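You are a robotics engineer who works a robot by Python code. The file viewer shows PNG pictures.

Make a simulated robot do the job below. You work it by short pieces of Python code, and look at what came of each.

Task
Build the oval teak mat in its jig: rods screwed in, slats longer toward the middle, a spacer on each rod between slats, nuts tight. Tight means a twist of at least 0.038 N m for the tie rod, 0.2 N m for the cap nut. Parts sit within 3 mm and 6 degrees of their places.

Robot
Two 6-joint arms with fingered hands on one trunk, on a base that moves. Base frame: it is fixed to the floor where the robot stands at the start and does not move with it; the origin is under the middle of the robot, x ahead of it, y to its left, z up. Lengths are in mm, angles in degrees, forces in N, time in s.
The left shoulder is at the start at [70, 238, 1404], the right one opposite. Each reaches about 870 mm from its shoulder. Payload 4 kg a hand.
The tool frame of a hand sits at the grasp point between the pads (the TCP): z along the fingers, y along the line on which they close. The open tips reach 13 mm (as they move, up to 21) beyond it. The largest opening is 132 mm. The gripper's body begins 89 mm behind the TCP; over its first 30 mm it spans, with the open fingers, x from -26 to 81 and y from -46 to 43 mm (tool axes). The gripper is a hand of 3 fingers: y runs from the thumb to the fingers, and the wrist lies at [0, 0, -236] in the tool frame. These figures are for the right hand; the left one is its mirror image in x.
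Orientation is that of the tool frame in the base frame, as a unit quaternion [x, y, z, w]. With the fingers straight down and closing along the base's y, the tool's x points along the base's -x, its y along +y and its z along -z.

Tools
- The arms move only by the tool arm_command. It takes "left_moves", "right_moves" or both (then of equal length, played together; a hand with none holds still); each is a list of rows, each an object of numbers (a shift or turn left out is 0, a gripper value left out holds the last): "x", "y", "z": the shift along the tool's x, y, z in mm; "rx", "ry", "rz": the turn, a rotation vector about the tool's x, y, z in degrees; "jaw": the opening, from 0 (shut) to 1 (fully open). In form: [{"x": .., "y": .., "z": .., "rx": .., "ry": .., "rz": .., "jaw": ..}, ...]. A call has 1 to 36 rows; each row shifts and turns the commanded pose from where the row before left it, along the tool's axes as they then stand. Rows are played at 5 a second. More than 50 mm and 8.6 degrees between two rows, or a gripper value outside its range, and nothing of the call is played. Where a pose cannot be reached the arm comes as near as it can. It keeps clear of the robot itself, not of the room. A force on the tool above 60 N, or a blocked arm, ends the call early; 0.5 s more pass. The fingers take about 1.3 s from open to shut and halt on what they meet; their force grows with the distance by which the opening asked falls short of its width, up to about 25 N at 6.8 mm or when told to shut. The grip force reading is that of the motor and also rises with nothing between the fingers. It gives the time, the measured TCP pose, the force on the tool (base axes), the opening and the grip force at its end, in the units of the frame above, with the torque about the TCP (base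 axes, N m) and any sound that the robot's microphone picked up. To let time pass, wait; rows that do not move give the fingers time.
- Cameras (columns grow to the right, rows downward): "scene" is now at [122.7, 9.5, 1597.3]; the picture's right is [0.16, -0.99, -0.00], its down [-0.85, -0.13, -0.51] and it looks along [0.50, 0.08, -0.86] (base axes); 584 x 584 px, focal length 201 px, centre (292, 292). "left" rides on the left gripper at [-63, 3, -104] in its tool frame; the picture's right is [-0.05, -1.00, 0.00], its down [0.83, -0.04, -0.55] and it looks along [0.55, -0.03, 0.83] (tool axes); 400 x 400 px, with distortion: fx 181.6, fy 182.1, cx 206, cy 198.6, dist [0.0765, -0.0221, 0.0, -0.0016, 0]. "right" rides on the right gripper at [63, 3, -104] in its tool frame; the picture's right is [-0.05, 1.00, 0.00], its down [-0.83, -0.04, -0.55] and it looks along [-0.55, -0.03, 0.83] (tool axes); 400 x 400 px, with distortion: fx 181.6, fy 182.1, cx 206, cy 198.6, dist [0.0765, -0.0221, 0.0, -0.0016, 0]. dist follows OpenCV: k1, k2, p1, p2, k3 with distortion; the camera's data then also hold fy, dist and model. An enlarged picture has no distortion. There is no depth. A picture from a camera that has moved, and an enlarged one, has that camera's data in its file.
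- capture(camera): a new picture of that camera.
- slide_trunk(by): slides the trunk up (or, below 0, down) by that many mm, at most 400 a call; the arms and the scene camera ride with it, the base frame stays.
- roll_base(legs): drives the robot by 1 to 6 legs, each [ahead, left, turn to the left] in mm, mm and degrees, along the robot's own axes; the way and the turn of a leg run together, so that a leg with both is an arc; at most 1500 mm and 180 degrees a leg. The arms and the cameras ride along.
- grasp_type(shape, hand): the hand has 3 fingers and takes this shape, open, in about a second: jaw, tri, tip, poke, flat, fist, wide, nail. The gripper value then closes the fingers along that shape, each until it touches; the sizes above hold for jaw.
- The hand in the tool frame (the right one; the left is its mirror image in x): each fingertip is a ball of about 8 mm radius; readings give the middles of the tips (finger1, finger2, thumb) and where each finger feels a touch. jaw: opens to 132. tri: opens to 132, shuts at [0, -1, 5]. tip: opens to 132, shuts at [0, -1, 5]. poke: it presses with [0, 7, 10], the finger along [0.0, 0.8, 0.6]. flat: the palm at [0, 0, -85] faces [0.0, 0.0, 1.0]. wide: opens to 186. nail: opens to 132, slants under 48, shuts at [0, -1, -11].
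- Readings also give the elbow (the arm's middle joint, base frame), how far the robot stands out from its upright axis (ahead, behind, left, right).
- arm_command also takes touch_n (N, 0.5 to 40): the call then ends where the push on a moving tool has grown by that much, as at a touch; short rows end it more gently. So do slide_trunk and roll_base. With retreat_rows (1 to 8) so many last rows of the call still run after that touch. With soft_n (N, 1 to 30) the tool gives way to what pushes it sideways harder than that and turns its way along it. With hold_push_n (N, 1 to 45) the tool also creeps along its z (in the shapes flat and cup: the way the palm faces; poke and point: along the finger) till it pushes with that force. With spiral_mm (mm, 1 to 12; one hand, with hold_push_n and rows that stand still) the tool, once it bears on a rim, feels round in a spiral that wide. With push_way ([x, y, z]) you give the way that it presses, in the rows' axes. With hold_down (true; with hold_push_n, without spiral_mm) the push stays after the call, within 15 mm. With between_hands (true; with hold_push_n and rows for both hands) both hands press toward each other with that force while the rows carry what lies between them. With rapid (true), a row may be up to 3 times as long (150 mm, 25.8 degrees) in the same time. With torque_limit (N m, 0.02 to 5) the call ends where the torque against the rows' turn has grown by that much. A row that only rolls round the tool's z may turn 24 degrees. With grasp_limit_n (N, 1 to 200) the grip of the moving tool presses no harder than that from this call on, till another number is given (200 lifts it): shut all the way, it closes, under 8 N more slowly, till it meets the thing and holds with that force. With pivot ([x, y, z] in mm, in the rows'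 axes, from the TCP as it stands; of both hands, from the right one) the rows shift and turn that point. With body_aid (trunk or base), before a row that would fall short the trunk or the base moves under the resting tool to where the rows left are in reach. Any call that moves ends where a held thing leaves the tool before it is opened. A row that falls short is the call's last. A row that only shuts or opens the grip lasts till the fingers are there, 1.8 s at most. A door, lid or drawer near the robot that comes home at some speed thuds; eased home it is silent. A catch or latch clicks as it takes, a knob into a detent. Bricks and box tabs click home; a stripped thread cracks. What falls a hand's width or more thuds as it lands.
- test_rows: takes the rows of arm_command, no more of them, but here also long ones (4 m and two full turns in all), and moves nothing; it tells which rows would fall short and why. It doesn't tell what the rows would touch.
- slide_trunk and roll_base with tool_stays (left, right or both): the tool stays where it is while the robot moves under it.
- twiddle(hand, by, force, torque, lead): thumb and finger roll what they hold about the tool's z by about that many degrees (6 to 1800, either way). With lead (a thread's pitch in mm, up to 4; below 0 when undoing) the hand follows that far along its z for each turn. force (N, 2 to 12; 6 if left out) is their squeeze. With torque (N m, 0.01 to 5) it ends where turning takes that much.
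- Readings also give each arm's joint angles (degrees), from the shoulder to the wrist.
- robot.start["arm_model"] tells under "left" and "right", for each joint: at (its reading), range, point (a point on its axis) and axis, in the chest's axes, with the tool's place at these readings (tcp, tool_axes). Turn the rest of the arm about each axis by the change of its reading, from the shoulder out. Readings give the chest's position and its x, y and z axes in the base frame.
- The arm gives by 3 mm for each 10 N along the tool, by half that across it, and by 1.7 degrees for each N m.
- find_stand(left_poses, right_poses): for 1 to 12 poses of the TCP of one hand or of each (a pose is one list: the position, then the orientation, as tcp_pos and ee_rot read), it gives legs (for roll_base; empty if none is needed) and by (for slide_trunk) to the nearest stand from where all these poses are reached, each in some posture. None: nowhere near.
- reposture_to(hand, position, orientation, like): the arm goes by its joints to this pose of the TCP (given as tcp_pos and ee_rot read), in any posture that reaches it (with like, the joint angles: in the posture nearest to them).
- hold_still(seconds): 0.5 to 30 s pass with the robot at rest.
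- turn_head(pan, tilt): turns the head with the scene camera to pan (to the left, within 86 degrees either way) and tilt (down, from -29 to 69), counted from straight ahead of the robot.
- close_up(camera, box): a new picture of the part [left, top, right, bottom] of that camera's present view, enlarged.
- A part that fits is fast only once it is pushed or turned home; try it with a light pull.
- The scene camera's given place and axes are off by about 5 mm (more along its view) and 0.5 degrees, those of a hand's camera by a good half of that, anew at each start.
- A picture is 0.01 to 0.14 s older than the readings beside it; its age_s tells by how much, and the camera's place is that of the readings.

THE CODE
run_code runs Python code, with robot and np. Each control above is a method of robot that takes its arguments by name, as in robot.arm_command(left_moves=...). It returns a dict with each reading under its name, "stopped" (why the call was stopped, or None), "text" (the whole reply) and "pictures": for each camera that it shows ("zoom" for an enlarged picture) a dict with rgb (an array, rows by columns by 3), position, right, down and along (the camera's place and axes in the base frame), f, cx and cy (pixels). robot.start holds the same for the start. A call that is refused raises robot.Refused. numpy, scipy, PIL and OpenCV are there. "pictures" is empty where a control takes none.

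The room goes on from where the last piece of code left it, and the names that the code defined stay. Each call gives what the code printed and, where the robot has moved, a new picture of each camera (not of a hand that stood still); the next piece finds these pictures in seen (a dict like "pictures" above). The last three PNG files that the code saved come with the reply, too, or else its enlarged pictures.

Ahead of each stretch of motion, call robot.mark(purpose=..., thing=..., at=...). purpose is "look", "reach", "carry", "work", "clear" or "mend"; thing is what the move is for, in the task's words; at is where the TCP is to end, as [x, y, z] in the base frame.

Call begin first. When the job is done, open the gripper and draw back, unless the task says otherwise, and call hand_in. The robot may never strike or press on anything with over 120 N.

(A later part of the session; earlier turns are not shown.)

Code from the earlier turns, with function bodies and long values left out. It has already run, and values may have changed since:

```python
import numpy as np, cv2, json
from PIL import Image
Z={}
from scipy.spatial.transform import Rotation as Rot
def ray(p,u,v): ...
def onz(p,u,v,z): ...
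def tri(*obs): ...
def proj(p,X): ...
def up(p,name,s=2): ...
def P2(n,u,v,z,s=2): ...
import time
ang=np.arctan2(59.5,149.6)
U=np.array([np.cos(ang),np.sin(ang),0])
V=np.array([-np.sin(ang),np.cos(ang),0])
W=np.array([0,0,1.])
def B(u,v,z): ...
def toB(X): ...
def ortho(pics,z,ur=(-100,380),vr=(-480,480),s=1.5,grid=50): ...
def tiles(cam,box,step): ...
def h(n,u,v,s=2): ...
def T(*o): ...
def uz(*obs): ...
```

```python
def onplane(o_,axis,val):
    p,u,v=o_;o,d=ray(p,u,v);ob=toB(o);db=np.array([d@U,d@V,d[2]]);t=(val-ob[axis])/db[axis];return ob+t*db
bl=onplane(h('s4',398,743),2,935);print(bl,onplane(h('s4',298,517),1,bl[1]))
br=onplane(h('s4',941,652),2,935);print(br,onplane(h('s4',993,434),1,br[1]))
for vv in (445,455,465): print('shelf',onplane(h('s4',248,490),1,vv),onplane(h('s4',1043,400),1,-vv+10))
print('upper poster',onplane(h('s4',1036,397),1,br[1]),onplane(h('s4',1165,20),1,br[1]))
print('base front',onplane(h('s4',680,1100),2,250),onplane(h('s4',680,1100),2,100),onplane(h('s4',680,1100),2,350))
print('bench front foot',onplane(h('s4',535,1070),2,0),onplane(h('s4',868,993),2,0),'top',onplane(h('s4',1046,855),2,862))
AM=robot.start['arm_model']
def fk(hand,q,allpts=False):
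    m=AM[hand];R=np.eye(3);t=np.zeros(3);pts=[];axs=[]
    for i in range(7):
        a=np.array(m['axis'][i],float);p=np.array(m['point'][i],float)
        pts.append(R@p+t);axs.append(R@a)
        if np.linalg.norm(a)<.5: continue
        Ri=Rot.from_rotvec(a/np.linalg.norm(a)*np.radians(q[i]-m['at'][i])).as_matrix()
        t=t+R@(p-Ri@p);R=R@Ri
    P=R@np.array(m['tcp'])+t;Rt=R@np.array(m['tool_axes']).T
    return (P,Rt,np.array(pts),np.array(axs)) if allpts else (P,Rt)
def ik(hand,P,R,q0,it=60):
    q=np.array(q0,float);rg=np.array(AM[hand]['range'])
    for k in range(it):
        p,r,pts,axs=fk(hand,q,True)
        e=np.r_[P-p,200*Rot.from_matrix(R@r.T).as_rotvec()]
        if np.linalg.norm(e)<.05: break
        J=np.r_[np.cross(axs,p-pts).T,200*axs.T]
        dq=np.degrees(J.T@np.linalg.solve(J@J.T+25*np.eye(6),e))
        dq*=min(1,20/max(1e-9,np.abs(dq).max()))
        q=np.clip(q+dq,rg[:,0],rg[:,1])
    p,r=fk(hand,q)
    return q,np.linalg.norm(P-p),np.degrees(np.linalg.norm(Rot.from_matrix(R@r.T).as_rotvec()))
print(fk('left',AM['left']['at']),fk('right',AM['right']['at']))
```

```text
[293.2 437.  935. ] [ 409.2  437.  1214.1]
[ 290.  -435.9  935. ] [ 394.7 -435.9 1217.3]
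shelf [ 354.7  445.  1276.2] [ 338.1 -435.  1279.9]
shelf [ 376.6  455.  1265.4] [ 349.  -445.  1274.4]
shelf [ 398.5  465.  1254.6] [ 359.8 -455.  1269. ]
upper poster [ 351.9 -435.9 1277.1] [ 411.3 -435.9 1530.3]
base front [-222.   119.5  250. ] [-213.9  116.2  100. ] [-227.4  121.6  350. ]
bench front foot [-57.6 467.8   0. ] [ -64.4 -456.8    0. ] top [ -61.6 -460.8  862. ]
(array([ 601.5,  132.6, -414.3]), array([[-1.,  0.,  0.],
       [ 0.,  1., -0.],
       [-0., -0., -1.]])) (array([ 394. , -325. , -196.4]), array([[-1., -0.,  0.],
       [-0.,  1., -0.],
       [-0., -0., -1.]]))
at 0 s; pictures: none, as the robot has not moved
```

```python
np.set_printoptions(precision=2,suppress=True,linewidth=160)
for hd in ('left','right'):
    P,Rt,pts,axs=fk(hd,np.zeros(7),True)
    print(hd,P,'\n',Rt,'\n',np.c_[pts,axs])
Z['s5']=robot.close_up(camera='scene',box=[120,180,340,400])['pictures']['zoom'];up(Z['s5'],'a.png',2)
Z['s6']=robot.close_up(camera='scene',box=[404,160,584,340])['pictures']['zoom'];up(Z['s6'],'b.png',2)
Z['r4']=robot.close_up(camera='right',box=[200,0,400,200])['pictures']['zoom'];up(Z['r4'],'c.png',2)
```

```text
left [  68.55  238.13 -871.99] 
 [[-0.  1.  0.]
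 [ 1.  0. -0.]
 [-0.  0. -1.]] 
 [[  66.2   169.1     0.5     0.     -1.      0.  ]
 [  66.18  238.9     0.41    1.     -0.      0.  ]
 [  66.41  238.78  -95.72    0.      0.      0.  ]
 [  96.98  238.57 -319.97   -0.     -1.      0.  ]
 [  67.3   238.55 -421.01   -0.      0.      1.  ]
 [  67.92  238.29 -635.59    0.     -1.      0.  ]
 [  68.02  238.28 -690.59   -0.      0.      1.  ]]
right [  68.45 -237.21 -871.48] 
 [[ 0.  1.  0.]
 [ 1. -0. -0.]
 [-0.  0. -1.]] 
 [[  66.2  -166.7     0.8     0.     -1.      0.  ]
 [  66.22 -236.5     0.8    -1.     -0.     -0.  ]
 [  66.48 -236.64  -95.32    0.      0.      0.  ]
 [  96.94 -236.77 -319.63    0.     -1.      0.  ]
 [  67.26 -236.89 -420.63    0.     -0.     -1.  ]
 [  67.88 -237.02 -635.18    0.     -1.      0.  ]
 [  67.96 -237.08 -690.18    0.     -0.     -1.  ]]
at 0 s; pictures: a.png, b.png, c.png
```

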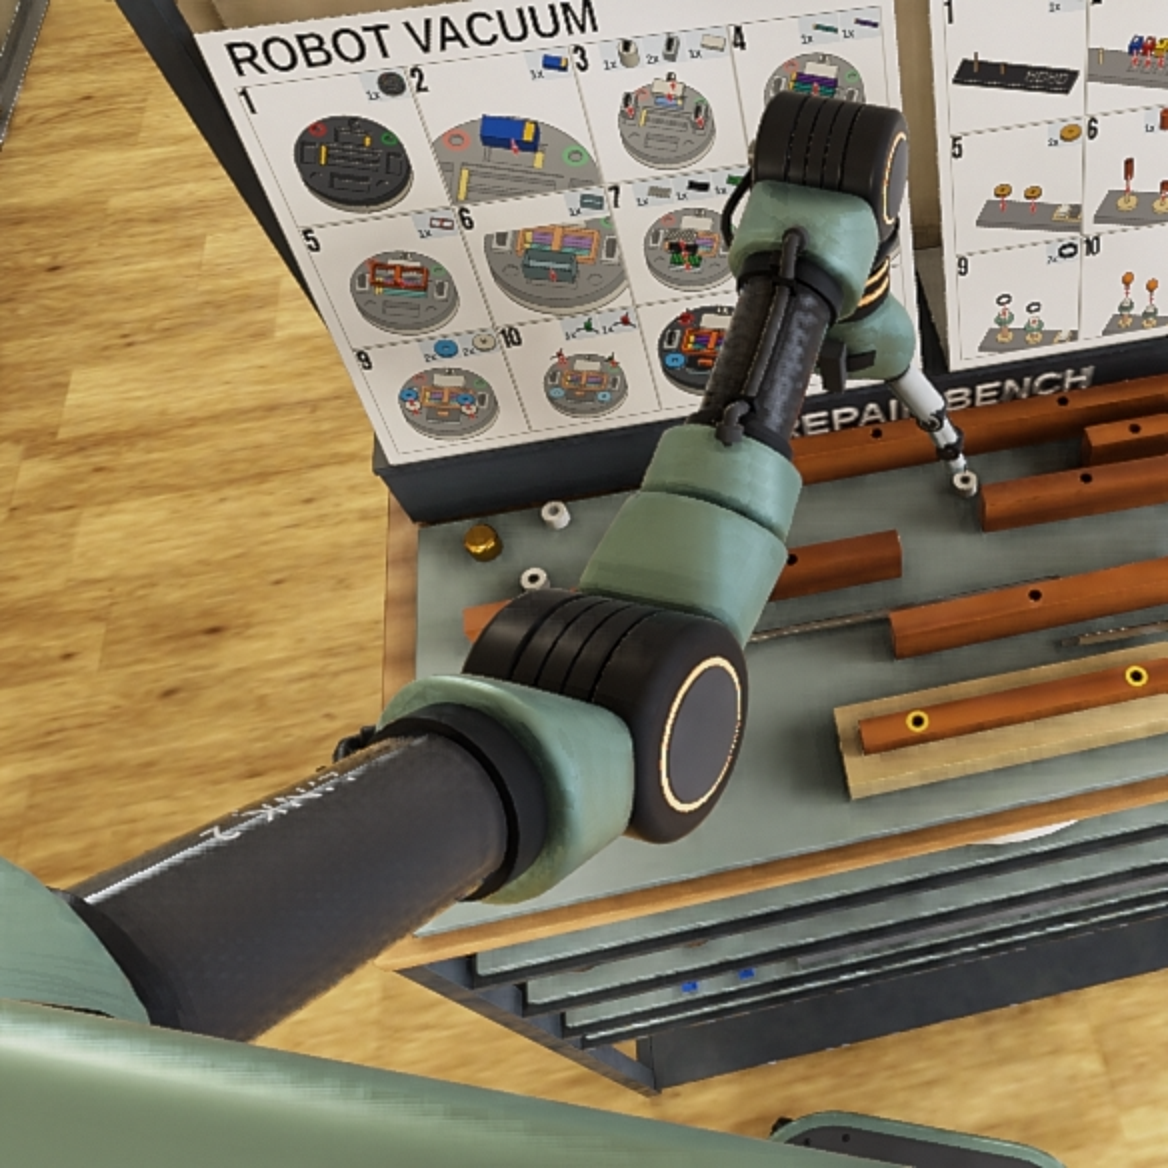

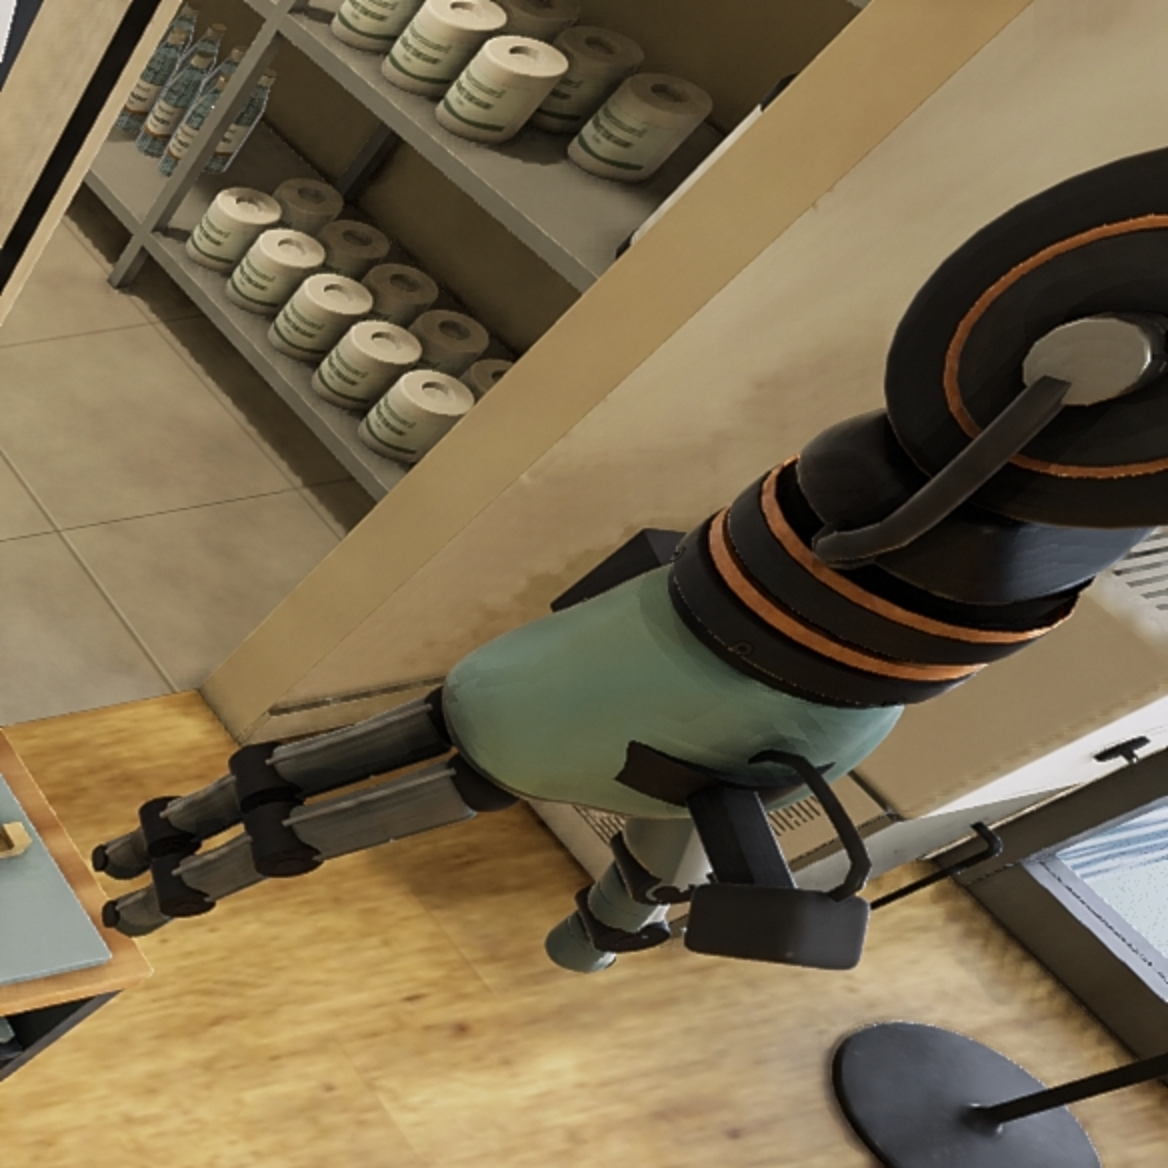

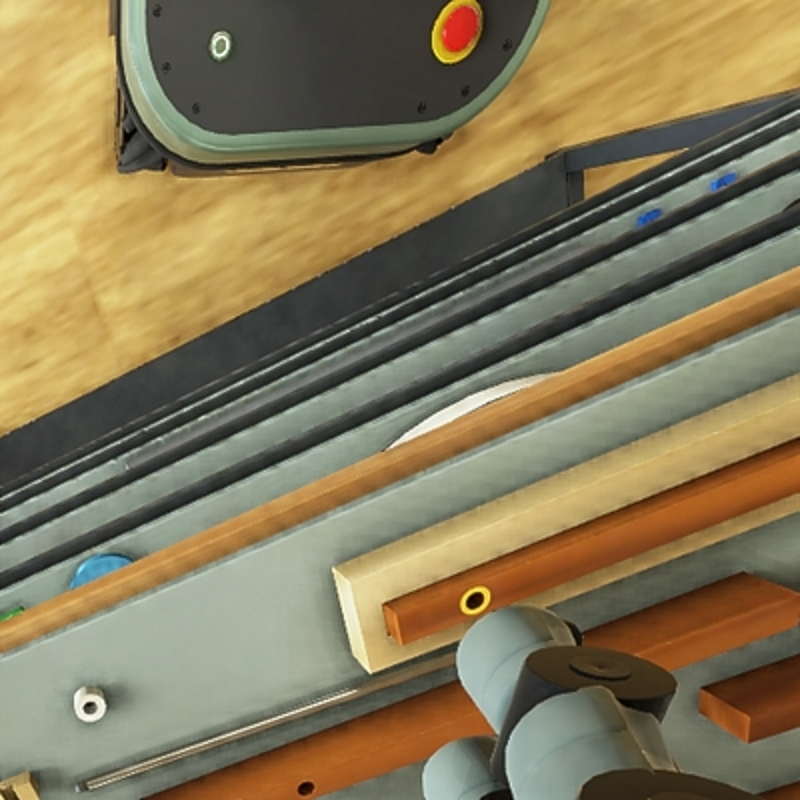

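```python
def Rx(a):
    a=np.radians(a);c,s=np.cos(a),np.sin(a);return np.array([[1,0,0],[0,c,-s],[0,s,c]])
def Ry(a):
    a=np.radians(a);c,s=np.cos(a),np.sin(a);return np.array([[c,0,s],[0,1,0],[-s,0,c]])
def Rz(a):
    a=np.radians(a);c,s=np.cos(a),np.sin(a);return np.array([[c,-s,0],[s,c,0],[0,0,1]])
R0=np.array([[0,1,0],[1,0,0],[0,0,-1.]]);SG={'left':1,'right':-1}
aU=np.array([30.7,0,-320.4]);bF=np.array([-29.05,0,-315.6]);L1=np.linalg.norm(aU);L2=np.linalg.norm(bF)
off=np.degrees(np.arccos(aU@bF/L1/L2))
RG=np.array(AM['left']['range'])
wrap=lambda a:(a+180)%360-180
def aik(hand,P,R,up=False):
    """P,R in chest axes; returns list of (q,elbow,wrist)"""
    s=SG[hand];sh=np.array([66.2,237.7*s+1.2,.6]);wr=P-236.3*R[:,2];w=wr-sh;d=np.linalg.norm(w)
    c=(d*d-L1*L1-L2*L2)/(2*L1*L2)
    if abs(c)>1: return []
    j4=np.degrees(np.arccos(c))+off
    p=aU+Ry(-j4)@bF
    sj=-s*w[1]/p[2]
    if abs(sj)>1: return []
    j2=np.degrees(np.arcsin(sj))
    if up: j2=180-j2
    p2=Rx(s*j2)@p
    j1=wrap(np.degrees(np.arctan2(w[2],w[0])-np.arctan2(p2[2],p2[0])))
    Ru=Ry(-j1)@Rx(s*j2);Rf=Ru@Ry(-j4);M=Rf.T@R@R0.T
    b=np.degrees(np.arccos(np.clip(M[2,2],-1,1)));a=np.degrees(np.arctan2(M[1,2],M[0,2]));g=np.degrees(np.arctan2(M[2,1],-M[2,0]))
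    el=sh+Ru@aU
    return [(np.array([j1,j2,0,j4,s*wrap(a),-b,s*wrap(g)]),el,wr),(np.array([j1,j2,0,j4,s*wrap(a+180),b,s*wrap(g+180)]),el,wr)]
def margin(q):
    m=np.minimum(q-RG[:,0],RG[:,1]-q);m[2]=99;m[3]=min(m[3],q[3]-22+5);return m.min()
st=robot.start
for hd,u_ in (('left',False),('right',True)):
    C=np.array(st['chest axes']).T
    P=C.T@(np.array(st[hd+'_tcp_pos'])-st['chest position']);R=C.T@Rot.from_quat(st[hd+'_ee_rot']).as_matrix()
    print([x[0] for x in aik(hd,P,R,u_)],st[hd+'_joint angles'])
im=[ortho([robot.start['pictures'][c]],0,ur=(-2000,800),vr=(-1600,1600),s=.25,grid=400) for c in ('scene','right','left')]
Image.fromarray(np.vstack([np.hstack(im[:2]),np.hstack([im[2],im[2]*0])])).save('a.png')
print(toB([0,0,0]))
```

```text
[array([  40.22,  -12.47,    0.  ,   61.37,   -9.78, -102.07,   96.06]), array([ 40.22, -12.47,   0.  ,  61.37, 170.22, 102.07, -83.94])] [39.5, -12.5, 0.0, 63.2, -9.9, -103.0, 95.7]
[array([-17.21, 146.14,   0.  , 125.36, 131.77, -45.38, -63.13]), array([-17.21, 146.14,   0.  , 125.36, -48.23,  45.38, 116.87])] [-16.8, 146.0, 0.0, 126.3, -48.9, 45.3, 117.8]
[-412.59  184.87    0.  ]
at 0 s; pictures: a.png
```

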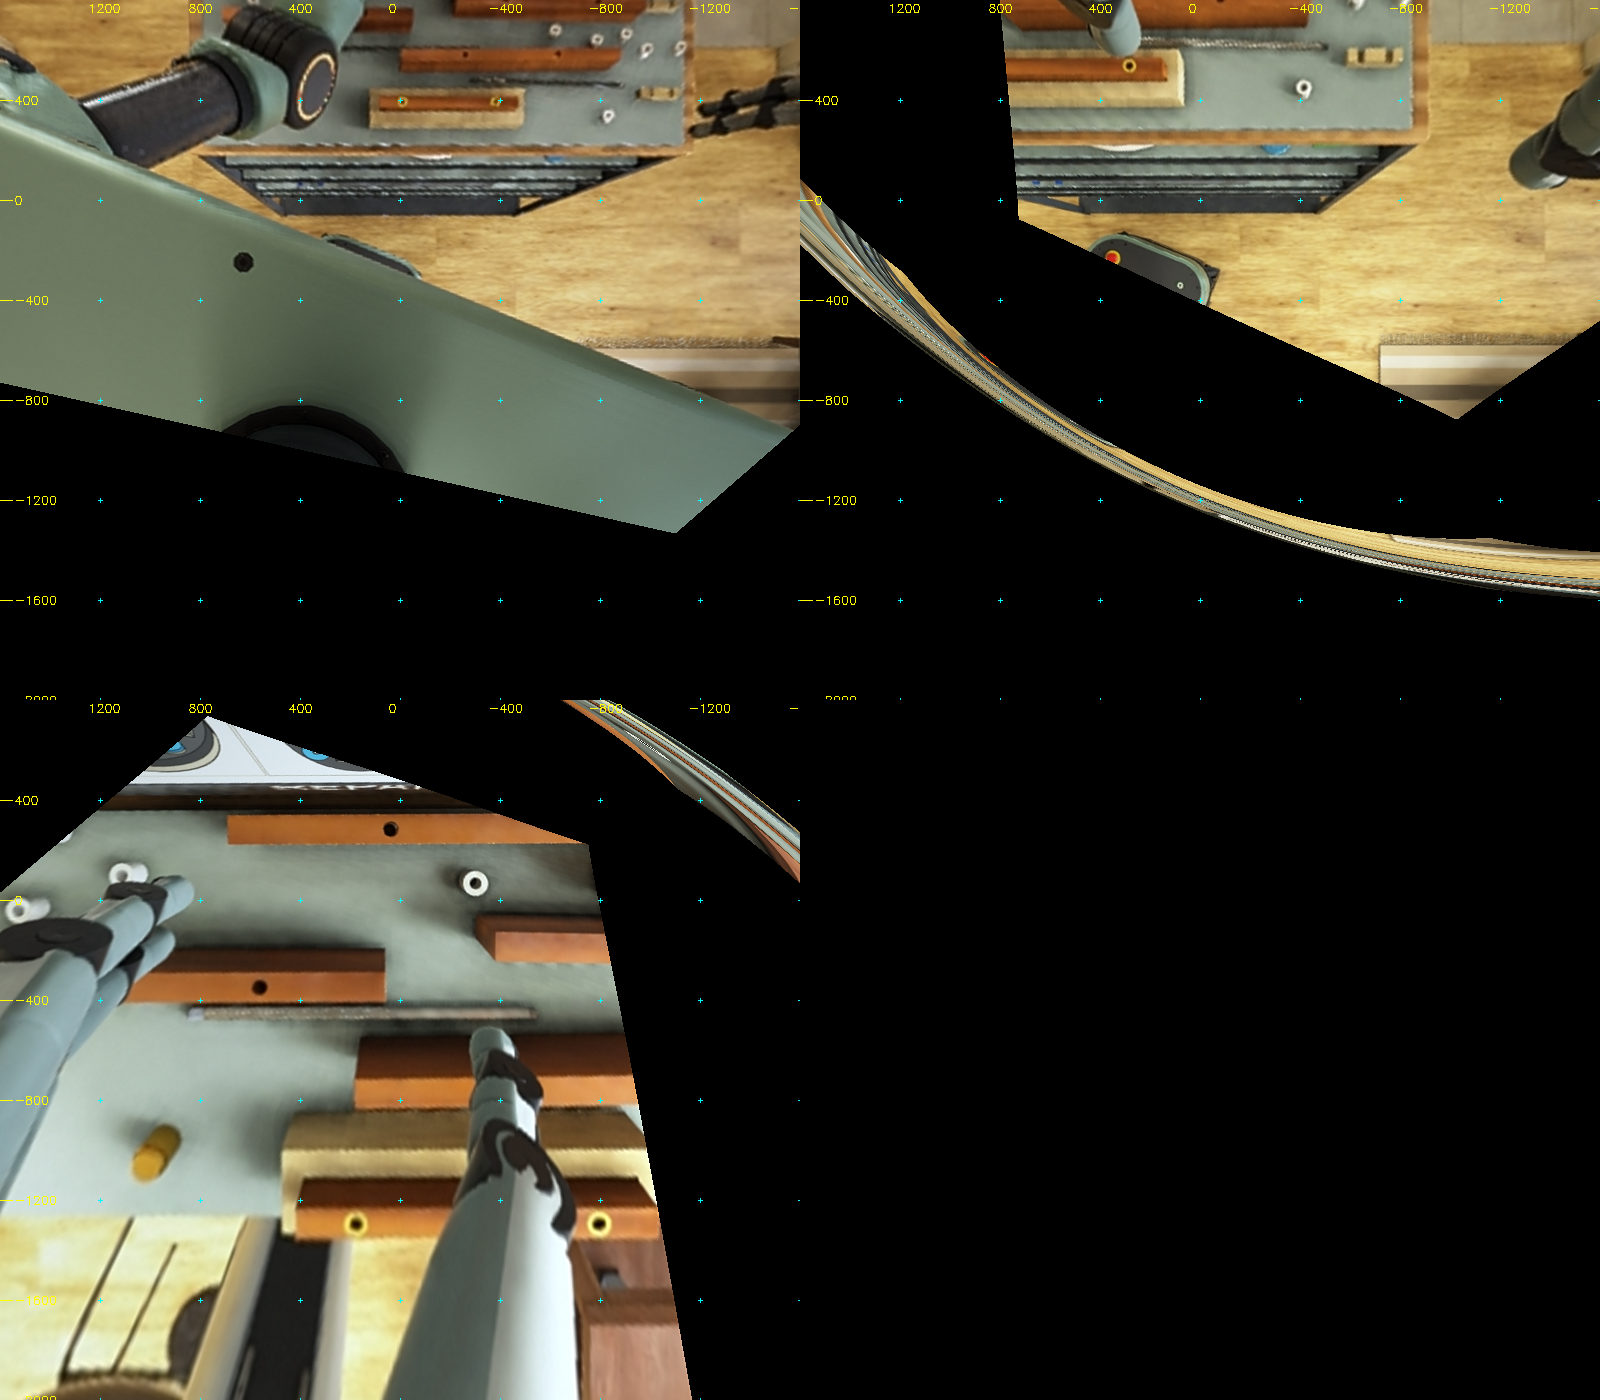

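```python
def intool(o_,P,R,axis,val):
    p,u,v=o_;o,d=ray(p,u,v);o=R.T@(o-P);d=R.T@d;t=(val-o[axis])/d[axis];return o+t*d
PR=np.array(st['right_tcp_pos']);RR=Rot.from_quat(st['right_ee_rot']).as_matrix()
PL=np.array(st['left_tcp_pos']);RL=Rot.from_quat(st['left_ee_rot']).as_matrix()
for y in (10,0,-10,-20):
    print(y,[intool(h('s6',*p),PR,RR,1,y) for p in [(551,607),(645,531),(685,531)]])
for y in (15,3,-10): print('cam',y,[intool(h('s6',*p),PR,RR,1,y) for p in [(688,890),(686,950),(868,900),(860,965)]])
for x in (30,40,50): print('left box',x,[intool(h('s3',*p),PL,RL,0,x) for p in [(604,540),(660,540),(608,650),(655,653)]])
Z['s7']=robot.close_up(camera='scene',box=[245,205,305,265])['pictures']['zoom'];up(Z['s7'],'a.png',1)
Z['s8']=robot.close_up(camera='scene',box=[460,225,560,325])['pictures']['zoom'];up(Z['s8'],'b.png',2)
```

```text
10 [array([ -33.15,   10.  , -102.  ]), array([ -33.45,   10.  , -132.32]), array([ -25.24,   10.  , -140.56])]
0 [array([-42.65,   0.  , -93.15]), array([ -42.96,   -0.  , -124.39]), array([ -34.49,    0.  , -132.88])]
-10 [array([-52.14, -10.  , -84.3 ]), array([ -52.46,  -10.  , -116.47]), array([ -43.74,  -10.  , -125.21])]
-20 [array([-61.63, -20.  , -75.45]), array([ -61.96,  -20.  , -108.54]), array([ -52.99,  -20.  , -117.54])]
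cam 15 [array([  67.06,   15.  , -108.95]), array([  80.77,   15.  , -102.76]), array([  88.3 ,   15.  , -142.19]), array([ 100.76,   15.  , -135.14])]
cam 3 [array([ 59.22,   3.  , -98.43]), array([ 73.44,   3.  , -92.  ]), array([  81.25,    3.  , -132.9 ]), array([  94.18,    3.  , -125.59])]
cam -10 [array([ 50.73, -10.  , -87.02]), array([ 65.5 , -10.  , -80.35]), array([  73.61,  -10.  , -122.83]), array([  87.04,  -10.  , -115.24])]
left box 30 [array([  30.  ,    9.49, -124.04]), array([  30.  ,   -6.  , -126.58]), array([ 30.  ,  11.65, -79.76]), array([ 30.  ,  -2.05, -80.95])]
left box 40 [array([  40.  ,    6.64, -134.74]), array([  40.  ,   -8.51, -137.22]), array([ 40.  ,   8.75, -91.44]), array([ 40.  ,  -4.65, -92.6 ])]
left box 50 [array([  50.  ,    3.79, -145.44]), array([  50.  ,  -11.02, -147.87]), array([  50.  ,    5.85, -103.12]), array([  50.  ,   -7.25, -104.25])]
at 0 s; pictures: a.png, b.png
```

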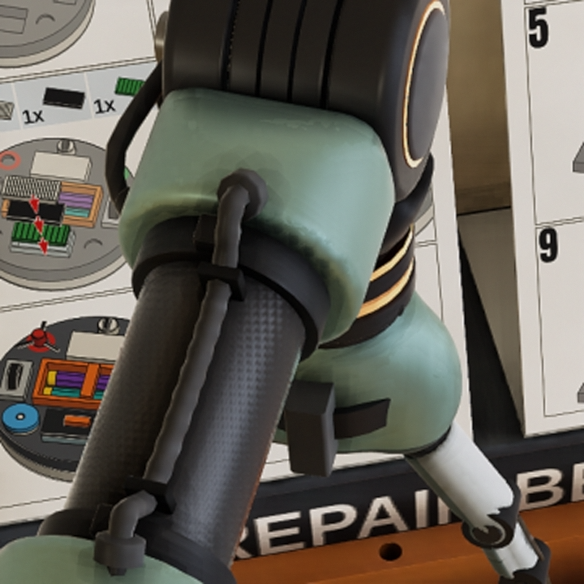

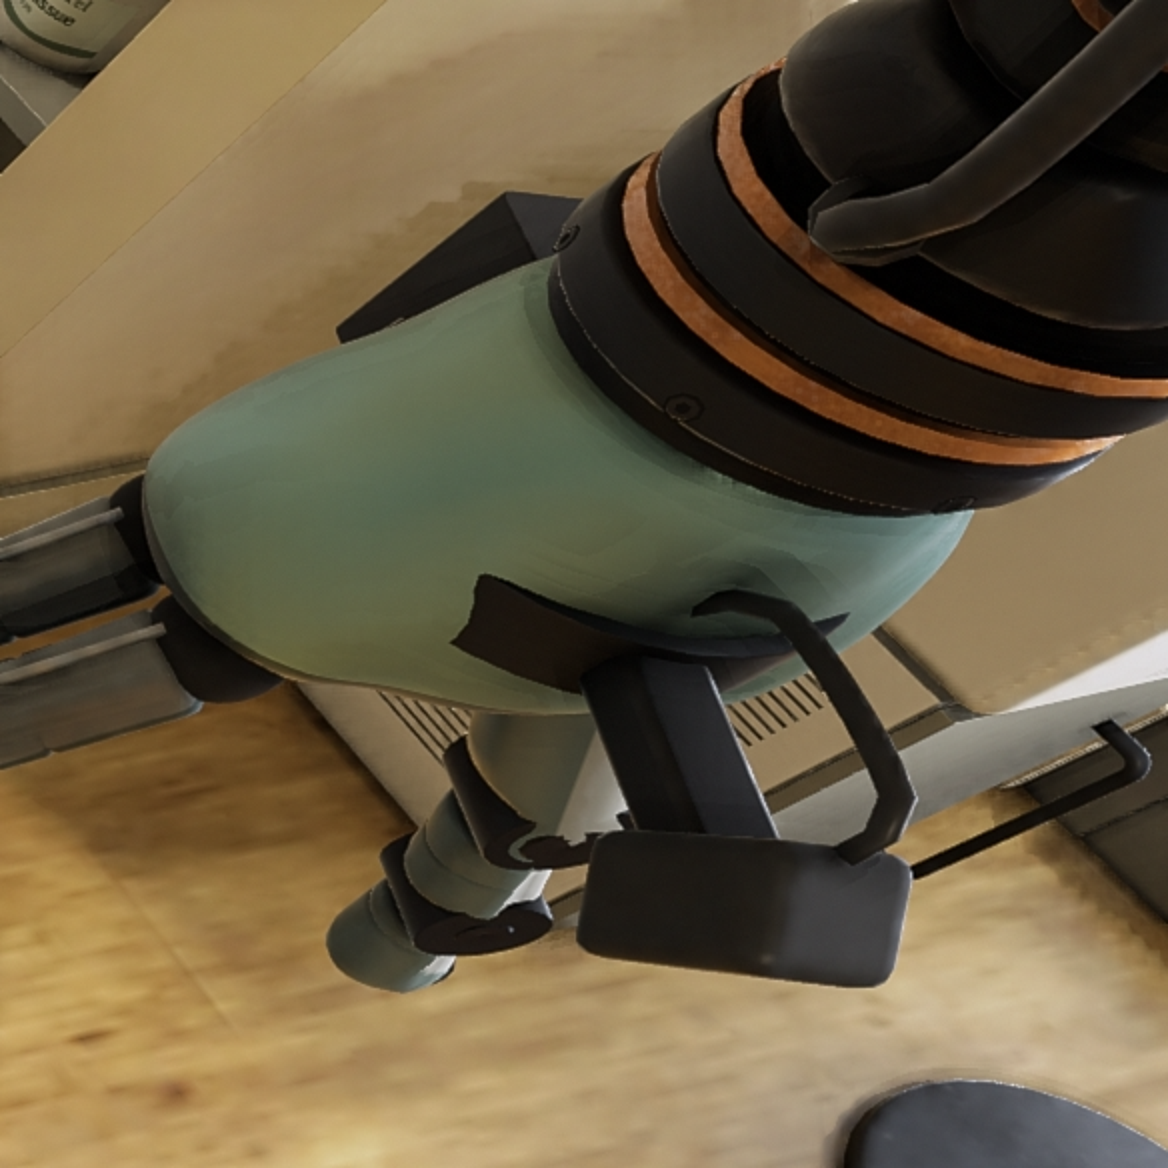

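```python
ZT=865.5; ZB=910.5; RTOP=1192.
def vRx(a):
    c,s=np.cos(a),np.sin(a);M=np.zeros(a.shape+(3,3));M[...,0,0]=1;M[...,1,1]=c;M[...,1,2]=-s;M[...,2,1]=s;M[...,2,2]=c;return M
def vRy(a):
    c,s=np.cos(a),np.sin(a);M=np.zeros(a.shape+(3,3));M[...,1,1]=1;M[...,0,0]=c;M[...,0,2]=s;M[...,2,0]=-s;M[...,2,2]=c;return M
def vRz(a):
    c,s=np.cos(a),np.sin(a);M=np.zeros(a.shape+(3,3));M[...,2,2]=1;M[...,0,0]=c;M[...,0,1]=-s;M[...,1,0]=s;M[...,1,1]=c;return M
mv=lambda M,v:np.einsum('...ij,...j->...i',M,v)
def vik(hand,P,R,ST,up=False,rods=(80,-80),br=0):
    """P,R in bench frame, ST (N,4): u,v,psi,z. returns q (N,7), joint margin, clearance"""
    s=SG[hand];N=len(ST);Rb=vRz(np.radians(ST[:,2]));Rbt=Rb.transpose(0,2,1);c0=np.c_[ST[:,0],ST[:,1],ST[:,3]]
    sh=np.array([69.5,237.7*s,.6]);wrB=P-236.3*R[:,2];wr=mv(Rbt,wrB-c0);w=wr-sh;d=np.linalg.norm(w,axis=1)
    c=(d*d-L1*L1-L2*L2)/(2*L1*L2);bad=np.abs(c)>1
    j4=np.arccos(np.clip(c,-1,1))+np.radians(off)
    p=aU+mv(vRy(-j4),bF);sj=-s*w[:,1]/p[:,2];bad|=np.abs(sj)>1
    j2=np.arcsin(np.clip(sj,-1,1))
    if up: j2=np.pi-j2
    p2=mv(vRx(s*j2),p);j1=np.arctan2(w[:,2],w[:,0])-np.arctan2(p2[:,2],p2[:,0])
    Ru=vRy(-j1)@vRx(s*j2);Rf=Ru@vRy(-j4);M=Rf.transpose(0,2,1)@Rbt@(R@R0.T)
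    b=np.degrees(np.arccos(np.clip(M[:,2,2],-1,1)));a=np.degrees(np.arctan2(M[:,1,2],M[:,0,2]));g=np.degrees(np.arctan2(M[:,2,1],-M[:,2,0]))
    q=np.c_[wrap(np.degrees(j1)),np.degrees(j2),0*b,np.degrees(j4),s*wrap(a+180*br),-b*(1-2*br),s*wrap(g+180*br)]
    m=np.minimum(q-RG[:,0],RG[:,1]-q);m[:,2]=99;m[:,3]=np.minimum(m[:,3],(q[:,3]-25)*.5);m[:,1]=np.minimum(m[:,1],(np.abs(q[:,1]-90)-10)*.5)
    m=m.min(1);m[bad]=-99
    el=sh+mv(Ru,aU);elB=c0+mv(Rb,el);shB=c0+mv(Rb,np.tile(sh,(N,1)))
    pts=[(shB+(elB-shB)*t,r) for t,r in ((.5,45),(.7,55),(.85,60),(1,66))]+[(elB+(wrB-elB)*t,r) for t,r in ((.15,58),(.3,52),(.45,48),(.6,42),(.75,45),(.88,48))]
    cl=np.full(N,999.)
    for X,r in pts:
        for rv in rods:
            cl=np.minimum(cl,np.sqrt(X[:,0]**2+(X[:,1]-rv)**2+np.maximum(0,X[:,2]-RTOP)**2)-r-4)
        cl=np.minimum(cl,np.sqrt(np.maximum(0,-65-X[:,0])**2+np.maximum(0,np.abs(X[:,1])-460)**2+np.maximum(0,X[:,2]-910)**2)-r)
    # own body
    for X,r in [(el+(wr-el)*t,55) for t in (0,.5,1)]+[(wr+(mv(Rbt,P-c0)-wr)*t,55) for t in (.5,1)]:
        cl=np.minimum(cl,np.sqrt(np.maximum(0,np.abs(X[:,0]-20)-110)**2+np.maximum(0,np.abs(X[:,1])-140)**2+np.maximum(0,X[:,2]-280)**2)-r)
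    ps=np.radians(ST[:,2]);cl=np.minimum(cl,-65-(ST[:,0]+240*np.abs(np.cos(ps))+200*np.abs(np.sin(ps))))
    return q,m,cl
def Rtool(hand,az,lean=0):
    """fingers down, leaning so that they point toward azimuth az (bench frame); camera on the side away from az"""
    d=np.array([np.cos(np.radians(az)),np.sin(np.radians(az)),0]);l=np.radians(lean)
    z=d*np.sin(l)-W*np.cos(l);cam=-d*np.cos(l)-W*np.sin(l);x=cam*(1 if hand=='right' else -1)
    return np.c_[x,np.cross(z,x),z]
us=np.arange(-760,-299,20.);vs=np.arange(-600,601,25.);ps_=np.arange(-70,71,10.);zs=np.arange(1090,1491,40.)
G=np.stack(np.meshgrid(us,vs,ps_,zs,indexing='ij'),-1);GS=G.shape[:4];GF=G.reshape(-1,4)
def score(hand,P,R,up=False,rods=(80,-80),br=0):
    q,m,cl=vik(hand,np.array(P,float),R,GF,up,rods,br);return np.minimum(m,cl/4).reshape(GS)
t=time.time()
SC={}
for up_ in (False,True):
  for az in (90,-90):
    R=Rtool('right',az);dv=np.sign(az)*23
    f=lambda P,**k:np.maximum(score('right',P,R,up_,**k),score('right',P,R,up_,br=1,**k))
    SC[up_,az,'top']=f((0,dv,1235));SC[up_,az,'low']=f((0,dv,952))
    for n,(u,v) in dict(A=(81,-111),B=(180,-182),C=(222,-236),D=(263,-22),E=(154,227)).items():
        SC[up_,az,n]=f((u,v+dv,893))
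print(time.time()-t)
def best(S,n=3):
    idx=np.argsort(-S.ravel())[:n];return [(tuple(G[np.unravel_index(i,S.shape)+(0,)*(4-S.ndim)][:S.ndim]),round(float(S.ravel()[i]),1)) for i in idx]
for up_ in (False,True):
  for az in (90,-90):
    J=np.minimum(SC[up_,az,'top'].max(3),SC[up_,az,'low'].max(3))
    print(up_,az,'jig',best(J,2),'fixed trunk',best(np.minimum(SC[up_,az,'top'],SC[up_,az,'low']),1))
    for n in 'ABCDE': print('   ',n,best(np.minimum(J,SC[up_,az,n].max(3)),2))
```

```text
39.399633169174194
False 90 jig [((np.float64(-720.0), np.float64(-250.0), np.float64(50.0)), 7.0), ((np.float64(-700.0), np.float64(-275.0), np.float64(50.0)), 6.9)] fixed trunk [((np.float64(-740.0), np.float64(-175.0), np.float64(70.0), np.float64(1490.0)), 6.6)]
    A [((np.float64(-660.0), np.float64(-200.0), np.float64(70.0)), 3.6), ((np.float64(-620.0), np.float64(-100.0), np.float64(60.0)), 3.3)]
    B [((np.float64(-540.0), np.float64(75.0), np.float64(40.0)), 5.5), ((np.float64(-600.0), np.float64(100.0), np.float64(40.0)), 5.5)]
    C [((np.float64(-540.0), np.float64(75.0), np.float64(40.0)), 5.5), ((np.float64(-620.0), np.float64(0.0), np.float64(50.0)), 4.5)]
    D [((np.float64(-380.0), np.float64(300.0), np.float64(10.0)), 2.1), ((np.float64(-460.0), np.float64(250.0), np.float64(20.0)), 1.4)]
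    E [((np.float64(-540.0), np.float64(300.0), np.float64(20.0)), 5.9), ((np.float64(-560.0), np.float64(325.0), np.float64(20.0)), 5.9)]
False -90 jig [((np.float64(-540.0), np.float64(600.0), np.float64(10.0)), 7.6), ((np.float64(-560.0), np.float64(600.0), np.float64(10.0)), 7.5)] fixed trunk [((np.float64(-440.0), np.float64(600.0), np.float64(0.0), np.float64(1490.0)), 6.7)]
    A [((np.float64(-440.0), np.float64(300.0), np.float64(10.0)), 2.4), ((np.float64(-460.0), np.float64(325.0), np.float64(10.0)), 2.4)]
    B [((np.float64(-440.0), np.float64(300.0), np.float64(10.0)), 2.4), ((np.float64(-320.0), np.float64(300.0), np.float64(0.0)), 2.3)]
    C [((np.float64(-320.0), np.float64(300.0), np.float64(0.0)), 2.3), ((np.float64(-420.0), np.float64(275.0), np.float64(10.0)), 1.7)]
    D [((np.float64(-440.0), np.float64(300.0), np.float64(10.0)), 2.4), ((np.float64(-320.0), np.float64(300.0), np.float64(0.0)), 2.3)]
    E [((np.float64(-540.0), np.float64(600.0), np.float64(10.0)), 7.6), ((np.float64(-540.0), np.float64(575.0), np.float64(10.0)), 6.9)]
True 90 jig [((np.float64(-680.0), np.float64(150.0), np.float64(40.0)), 8.3), ((np.float64(-760.0), np.float64(-125.0), np.float64(60.0)), 8.3)] fixed trunk [((np.float64(-760.0), np.float64(-175.0), np.float64(70.0), np.float64(1250.0)), 8.2)]
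    A [((np.float64(-560.0), np.float64(-275.0), np.float64(70.0)), 6.2), ((np.float64(-540.0), np.float64(-275.0), np.float64(70.0)), 6.1)]
    B [((np.float64(-560.0), np.float64(150.0), np.float64(30.0)), 8.1), ((np.float64(-440.0), np.float64(200.0), np.float64(20.0)), 8.1)]
    C [((np.float64(-440.0), np.float64(200.0), np.float64(20.0)), 8.1), ((np.float64(-440.0), np.float64(225.0), np.float64(20.0)), 8.1)]
    D [((np.float64(-500.0), np.float64(-125.0), np.float64(60.0)), 8.0), ((np.float64(-460.0), np.float64(0.0), np.float64(50.0)), 8.0)]
    E [((np.float64(-480.0), np.float64(-75.0), np.float64(70.0)), 2.5), ((np.float64(-620.0), np.float64(450.0), np.float64(30.0)), 2.4)]
True -90 jig [((np.float64(-540.0), np.float64(600.0), np.float64(0.0)), 8.0), ((np.float64(-560.0), np.float64(600.0), np.float64(10.0)), 7.7)] fixed trunk [((np.float64(-500.0), np.float64(600.0), np.float64(0.0), np.float64(1250.0)), 7.2)]
    A [((np.float64(-580.0), np.float64(225.0), np.float64(20.0)), 2.3), ((np.float64(-540.0), np.float64(300.0), np.float64(20.0)), 2.3)]
    B [((np.float64(-520.0), np.float64(250.0), np.float64(20.0)), 1.8), ((np.float64(-440.0), np.float64(300.0), np.float64(10.0)), 1.8)]
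    C [((np.float64(-420.0), np.float64(275.0), np.float64(10.0)), 1.6), ((np.float64(-480.0), np.float64(200.0), np.float64(20.0)), 1.6)]
    D [((np.float64(-380.0), np.float64(-175.0), np.float64(70.0)), 2.9), ((np.float64(-400.0), np.float64(-200.0), np.float64(70.0)), 2.4)]
    E [((np.float64(-580.0), np.float64(600.0), np.float64(20.0)), 3.8), ((np.float64(-560.0), np.float64(550.0), np.float64(20.0)), 3.3)]
at 0 s; pictures: none, as the robot has not moved
```

```python
def best(S,n=3):
    idx=np.argsort(-S.ravel())[:n];return [([int(x) for x in G[np.unravel_index(i,S.shape)+(0,)*(4-S.ndim)][:S.ndim]],round(float(S.ravel()[i]),1)) for i in idx]
def setgrid(us,vs,ps_,zs):
    global G,GS,GF
    G=np.stack(np.meshgrid(us,vs,ps_,zs,indexing='ij'),-1).astype(float);GS=G.shape[:4];GF=G.reshape(-1,4)
def Rhor(hand,az,camup=True):
    z=np.array([np.cos(np.radians(az)),np.sin(np.radians(az)),0]);x=W*(1 if camup else -1)*(1 if hand=='right' else -1)
    return np.c_[x,np.cross(z,x),z]
setgrid(np.arange(-700,-379,15.),np.arange(-350,351,20.),np.array([0.]),np.arange(1370,1491,20.))
for holder,tw in (('right','left'),('left','right')):
  for rv in (80,-80):
    Tw=np.minimum(score(tw,(0,rv,1185),Rtool(tw,0),rods=()),score(tw,(0,rv,1235),Rtool(tw,0),rods=()))
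    for zh in (1055,1085):
      for az in (30,45,60,75):
        a=az*(1 if holder=='right' else -1)
        for cu in (True,False):
            R=Rhor(holder,a,cu);r=[]
            for br in (0,1):
                H=score(holder,(0,rv,zh),R,rods=(),br=br);S=np.minimum(H,Tw);b=best(S,1)[0]
                r.append((b,vik(holder,np.array((0,rv,zh),float),R,np.array([b[0]],float),br=br)[0][0].round()))
            if rv==80 and holder=='right': print(holder,rv,zh,a,cu,r[0],r[1])
```

```text
right 80 1055 30 True (([-670, 10, 0, 1490], 3.7), array([ 21., -19.,   0.,  40., 131., -30., -64.])) (([-670, 10, 0, 1490], 3.7), array([ 21., -19.,   0.,  40., -49.,  30., 116.]))
right 80 1055 30 False (([-670, 10, 0, 1490], 3.7), array([ 21., -19.,   0.,  40., 131., -30., 116.])) (([-670, 10, 0, 1490], 3.7), array([ 21., -19.,   0.,  40., -49.,  30., -64.]))
right 80 1055 45 True (([-670, 10, 0, 1450], 5.2), array([ 22., -15.,   0.,  49.,  99., -38., -29.])) (([-670, 10, 0, 1450], 5.2), array([ 22., -15.,   0.,  49., -81.,  38., 151.]))
right 80 1055 45 False (([-670, 10, 0, 1450], 5.2), array([ 22., -15.,   0.,  49.,  99., -38., 151.])) (([-670, 10, 0, 1450], 5.2), array([ 22., -15.,   0.,  49., -81.,  38., -29.]))
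right 80 1055 60 True (([-670, 10, 0, 1430], 3.9), array([ 32., -10.,   0.,  39.,  95., -54., -23.])) (([-670, 10, 0, 1430], 3.9), array([ 32., -10.,   0.,  39., -85.,  54., 157.]))
right 80 1055 60 False (([-670, 10, 0, 1430], 3.9), array([ 32., -10.,   0.,  39.,  95., -54., 157.])) (([-670, 10, 0, 1430], 3.9), array([ 32., -10.,   0.,  39., -85.,  54., -23.]))
right 80 1055 75 True (([-670, 10, 0, 1370], 1.5), array([ 45.,  -8.,   0.,  30.,  90., -69., -16.])) (([-670, 10, 0, 1370], 1.5), array([ 45.,  -8.,   0.,  30., -90.,  69., 164.]))
right 80 1055 75 False (([-670, 10, 0, 1370], 1.5), array([ 45.,  -8.,   0.,  30.,  90., -69., 164.])) (([-670, 10, 0, 1370], 1.5), array([ 45.,  -8.,   0.,  30., -90.,  69., -16.]))
right 80 1085 30 True (([-670, -10, 0, 1490], 0.6), array([ 18., -22.,   0.,  49., 121., -25., -56.])) (([-670, -10, 0, 1490], 0.6), array([ 18., -22.,   0.,  49., -59.,  25., 124.]))
right 80 1085 30 False (([-670, -10, 0, 1490], 0.6), array([ 18., -22.,   0.,  49., 121., -25., 124.])) (([-670, -10, 0, 1490], 0.6), array([ 18., -22.,   0.,  49., -59.,  25., -56.]))
right 80 1085 45 True (([-670, -10, 0, 1490], 5.9), array([ 25., -16.,   0.,  42., 104., -38., -36.])) (([-670, -10, 0, 1490], 5.9), array([ 25., -16.,   0.,  42., -76.,  38., 144.]))
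right 80 1085 45 False (([-670, -10, 0, 1490], 5.9), array([ 25., -16.,   0.,  42., 104., -38., 144.])) (([-670, -10, 0, 1490], 5.9), array([ 25., -16.,   0.,  42., -76.,  38., -36.]))
right 80 1085 60 True (([-670, 10, 0, 1450], 5.2), array([ 31., -10.,   0.,  43.,  93., -54., -19.])) (([-670, 10, 0, 1450], 5.2), array([ 31., -10.,   0.,  43., -87.,  54., 161.]))
right 80 1085 60 False (([-670, 10, 0, 1450], 5.2), array([ 31., -10.,   0.,  43.,  93., -54., 161.])) (([-670, 10, 0, 1450], 5.2), array([ 31., -10.,   0.,  43., -87.,  54., -19.]))
right 80 1085 75 True (([-655, 50, 0, 1430], 2.3), array([ 41.,  -4.,   0.,  31.,  93., -73., -19.])) (([-655, 50, 0, 1430], 2.3), array([ 41.,  -4.,   0.,  31., -87.,  73., 161.]))
right 80 1085 75 False (([-655, 50, 0, 1430], 2.3), array([ 41.,  -4.,   0.,  31.,  93., -73., 161.])) (([-655, 50, 0, 1430], 2.3), array([ 41.,  -4.,   0.,  31., -87.,  73., -19.]))
at 0 s; pictures: none, as the robot has not moved
```

```python
from scipy.spatial.transform import Slerp
RB=np.c_[U,V,W]
LAST=dict(robot.start)
def upd(r):
    for k,v in r.items():
        if k!='pictures': LAST[k]=v
    return r
def pose(hand):
    return toB(LAST[hand+'_tcp_pos']),RB.T@Rot.from_quat(LAST[hand+'_ee_rot']).as_matrix()
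def stand():
    c=toB(LAST['chest position']);x,y,hd=LAST['robot x, y, heading'];b=toB([x,y,0])
    return np.array([b[0],b[1],hd-np.degrees(ang),c[2]])
def rep(r=None,hands=('left','right')):
    if r is not None:
        upd(r);print('stopped:',r['stopped'],'| t',r.get('clock'))
        ex=[l for l in r['text'].split('\n') if not any(l.startswith(k) for k in ('clock','left_','right_','trunk travel','robot x','stands out','chest','head pan'))]
        if ex: print(' '.join(ex))
    for hd in hands:
        P,R=pose(hd);print(hd,'P',P,'z',R[:,2].round(3),'x',R[:,0].round(3),'F',RB.T@np.array(LAST[hd+'_force']),'M',RB.T@np.array(LAST[hd+'_moment']),'open',LAST[hd+'_opening'],'grip',LAST[hd+'_grasp_force'],'q',LAST[hd+'_joint angles'])
    print('stand',stand())
def dense(keys,rnd=40):
    """keys: (P,R[,jaw]); dense path with rounded corners"""
    Ps=np.array([k[0] for k in keys],float);Rs=Rot.from_matrix([k[1] for k in keys])
    L=[max(np.linalg.norm(Ps[i+1]-Ps[i]),5.5*np.degrees((Rs[i+1]*Rs[i].inv()).magnitude()),1e-3) for i in range(len(keys)-1)]
    S=np.r_[0,np.cumsum(L)];s=np.unique(np.r_[np.linspace(0,S[-1],400),S]);sl=Slerp(S,Rs)
    f=lambda x:np.array([np.interp(x,S,Ps[:,j]) for j in range(3)]).T
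    P=f(s);Q=sl(s).as_matrix()
    for i in range(1,len(keys)-1):
        r=min(rnd[i-1] if hasattr(rnd,'__len__') else rnd,L[i-1]*.5,L[i]*.5)
        if r<=0: continue
        a,b=f(S[i]-r),f(S[i]+r);Ra,Rb=sl(S[i]-r),sl(S[i]+r)
        for j in np.where(np.abs(s-S[i])<r)[0]:
            t=(s[j]-S[i]+r)/(2*r);P[j]=(1-t)**2*a+2*t*(1-t)*Ps[i]+t*t*b
            Q[j]=(Rot.from_rotvec((1-t)**2*(Ra*Rs[i].inv()).as_rotvec()+t*t*(Rb*Rs[i].inv()).as_rotvec())*Rs[i]).as_matrix()
    return P,Rot.from_matrix(Q)
def sample(P,Q,v=42,w=7.5,n=None,ease=True):
    d=np.maximum(np.linalg.norm(np.diff(P,axis=0),axis=1)/v,np.degrees((Q[1:]*Q[:-1].inv()).magnitude())/w)+1e-9
    s=np.r_[0,np.cumsum(d)]
    if n is None: n=max(1,int(np.ceil(s[-1]+(1.4 if ease and s[-1]>1 else 0))))
    wt=np.ones(n)
    if ease and n>=3: wt[0]=.5;wt[-1]=.35;wt[-2]=.75 if n>3 else 1
    t=np.cumsum(wt)/wt.sum()*s[-1];t[-1]=s[-1]
    Pn=np.array([np.interp(t,s,P[:,j]) for j in range(3)]).T;Rn=Slerp(s,Q)(np.clip(t,0,s[-1])).as_matrix()
    return list(zip(Pn,Rn))
def torows(P,R,poses,jaw=None,j0=None):
    rows=[]
    for i,(p,r) in enumerate(poses):
        d=R.T@(p-P);rv=np.degrees(Rot.from_matrix(R.T@r).as_rotvec())
        row=dict(zip(('x','y','z','rx','ry','rz'),[float(x) for x in np.r_[d,rv]]))
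        if jaw is not None: row['jaw']=float(jaw if j0 is None else j0+(jaw-j0)*min(1,(i+1)/max(1,len(poses)*.7)))
        rows.append(row);P,R=p,r
    return rows
def plan(hand,keys,rnd=40,start=None,**k):
    P,R=pose(hand) if start is None else start
    return sample(*dense([(P,R)]+list(keys),rnd),**k)
def check(hand,poses,ST=None,up=None,q0=None,rods=(80,-80),show=True):
    ST=stand() if ST is None else np.array(ST,float);q=np.array(LAST[hand+'_joint angles'] if q0 is None else q0);up=q[1]>90 if up is None else up;out=[]
    for p,r in poses:
        c=[vik(hand,p,r,ST[None],up,rods,br) for br in (0,1)];c=min(c,key=lambda x:np.abs(x[0][0]-q).sum())
        jump=np.abs(c[0][0]-q).max();q=c[0][0];out.append(np.r_[p,q[[0,1,3,4,5,6]],c[1][0],c[2][0],jump])
    out=np.array(out)
    if show: print(hand,len(poses),'rows; min margin %.1f (row %d) clearance %.0f, max jump %.0f; end q'%(out[:,9].min(),out[:,9].argmin(),out[:,10].min(),out[:,11].max()),q.round())
    return out
def test(hand,poses):
    r=robot.test_rows(**{hand+'_moves':torows(*pose(hand),poses)});print(r['text'][:600])
def run(hand,poses,jaw=None,j0=None,quiet=False,**k):
    rows=torows(*pose(hand),poses,jaw,j0)
    for i in range(0,len(rows),36):
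        r=robot.arm_command(**{hand+'_moves':rows[i:i+36]},**k);upd(r)
        if r['stopped']: break
    if not quiet: rep(r,(hand,))
    return r
def mark(purpose,thing,P): robot.mark(purpose=purpose,thing=thing,at=[float(x) for x in B(*P)])
def zoom(cam,X,half=40,s=2,name=None):
    p=robot.capture(camera=cam)['pictures'][cam];c=proj(p,B(*X));n=p['rgb'].shape[0]
    c=np.clip(np.round(c),half,n-half).astype(int)
    z=robot.close_up(camera=cam,box=[int(c[0]-half),int(c[1]-half),int(c[0]+half),int(c[1]+half)])['pictures']['zoom']
    if name: up(z,name,s)
    return z
rep()
ps=plan('left',[((105,100,955),Rtool('left',90))]);check('left',ps,rods=());test('left',ps)
ps2=plan('left',[((112,100,866),Rtool('left',90))]);check('left',ps2,rods=());test('left',ps2)
```

```text
left P [199.16  82.43 985.8 ] z [-0.  0. -1.] x [-0.93  0.37  0.  ] F [ 0.41 -0.05  0.4 ] M [ 0.01 -0.02  0.02] open 132.1 grip 0.0 q [39.5, -12.5, 0.0, 63.2, -9.9, -103.0, 95.7]
right P [-161.4  -267.27 1204.7 ] z [ 0.  0. -1.] x [-0.93  0.37  0.  ] F [-0.07  0.35  1.3 ] M [-0.04 -0.01 -0.01] open 131.6 grip 0.1 q [-16.8, 146.0, 0.0, 126.3, -48.9, 45.3, 117.8]
stand [-412.63  185.85  -21.69 1403.9 ]
left 11 rows; min margin 3.3 (row 10) clearance 17, max jump 8; end q [  20.  -20.    0.   85.  -19. -106.   23.]
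left hand would fall short: row 4, 5, 6, 7, 8, 9, 10, 11 (row 4: the arm would meet the robot's body; short by 7.0 mm and 4.0 degrees; no clear posture reaches the last pose from here; it does with the base -100.0 mm ahead and 0.0 to the left; it does with the tool turned by [-6.0, 14.0, 0.0] degrees about the base axes; with body_aid the robot looks for a place from which the rows are in reach)
left fingertips at the last pose, as now bent (base frame): [[585.0, 130.0, 952.0], [576.0, 152.0, 952.0], [442.0, 86.0, 952.0]]
left 11 rows; min margin 7.3 (row 10) clearance 21, max jump 7; end q [ 20. -16.   0.  70. -15. -91.  27.]
left hand would fall short: row 5, 6, 7, 8, 9, 10, 11 (row 5: the arm would meet the robot's body; short by 16.0 mm and 7.0 degrees; no clear posture reaches the last pose from here; it does with the base 0.0 mm ahead and -100.0 to the left; it does with the tool turned by [-14.0, -6.0, 0.0] degrees about the base axes; with body_aid the robot looks for a place from which the rows are in reach)
left fingertips at the last pose, as now bent (base frame): [[592.0, 132.0, 862.0], [583.0, 154.0, 862.0], [449.0, 88.0, 863.0]]
at 0 s; pictures: scene
```

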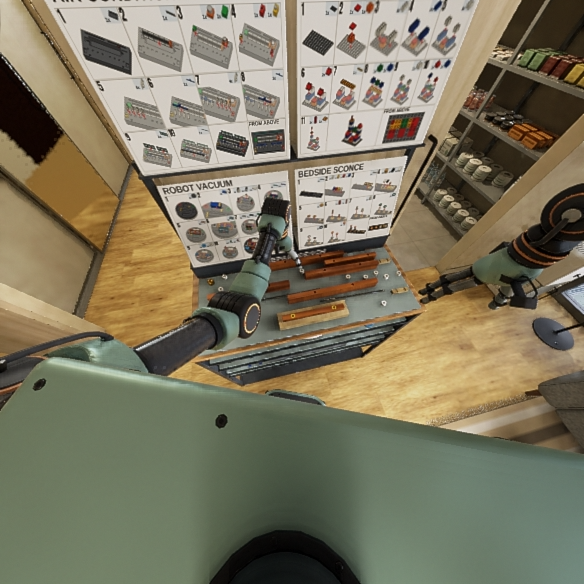

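```python
import re
def fkB(hand,q,ST=None):
    ST=stand() if ST is None else ST;s=SG[hand];Rb=Rz(ST[2]);c0=np.array([ST[0],ST[1],ST[3]])
    Ru=Ry(-q[0])@Rx(s*q[1]);Rf=Ru@Ry(-q[3]);R=Rf@Rz(s*q[4])@Ry(-q[5])@Rz(s*q[6])@R0
    wr=np.array([69.5,237.7*s,.6])+Ru@aU+Rf@bF
    return c0+Rb@(wr+236.3*R[:,2]),Rb@R
print(fkB('left',LAST['left_joint angles'])[0],pose('left')[0],fkB('right',LAST['right_joint angles'])[0],pose('right')[0])
q0=np.array(LAST['left_joint angles'])
def jl(a,b,n): return [a+(b-a)*(i+1)/n for i in range(n)]
t=time.time()
for j1,j4 in ((0,90),(10,70),(20,50),(20,80),(30,45),(40,45),(50,45),(60,45),(75,45)):
    qa=np.array([j1,0,0,j4,-10,-60,96.]);qb=qa.copy();qb[1]=-22
    qs=jl(q0,qa,8)+jl(qa,qb,22)
    r=robot.test_rows(left_moves=torows(*pose('left'),[fkB('left',q) for q in qs]))
    m=re.search(r'row (\d+): ([^;]*);',r['text'])
    print(j1,j4,(qs[int(m.group(1))-1].round(),m.group(2)) if m else r['text'][:60],round(time.time()-t))
```

```text
[197.99  85.01 990.48] [199.16  82.43 985.8 ] [-164.29 -263.35 1205.42] [-161.4  -267.27 1204.7 ]
0 90 (array([  0., -11.,   0.,  90., -10., -60.,  96.]), "the arm would meet the robot's body") 1
10 70 (array([ 10., -11.,   0.,  70., -10., -60.,  96.]), "the arm would meet the robot's body") 1
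20 50 (array([ 20., -11.,   0.,  50., -10., -60.,  96.]), "the arm would meet the robot's body") 2
20 80 (array([ 20., -11.,   0.,  80., -10., -60.,  96.]), "the arm would meet the robot's body") 3
30 45 (array([ 30., -14.,   0.,  45., -10., -60.,  96.]), "the arm would meet the robot's body") 3
40 45 (array([ 40., -17.,   0.,  45., -10., -60.,  96.]), "the arm would meet the robot's body") 4
50 45 (array([ 50., -19.,   0.,  45., -10., -60.,  96.]), "the arm would meet the robot's body") 4
60 45 (array([ 60., -21.,   0.,  45., -10., -60.,  96.]), "the arm would meet the robot's body") 4
75 45 every row is in reach
left fingertips at the last pose, as n 5
at 0 s; pictures: scene
```

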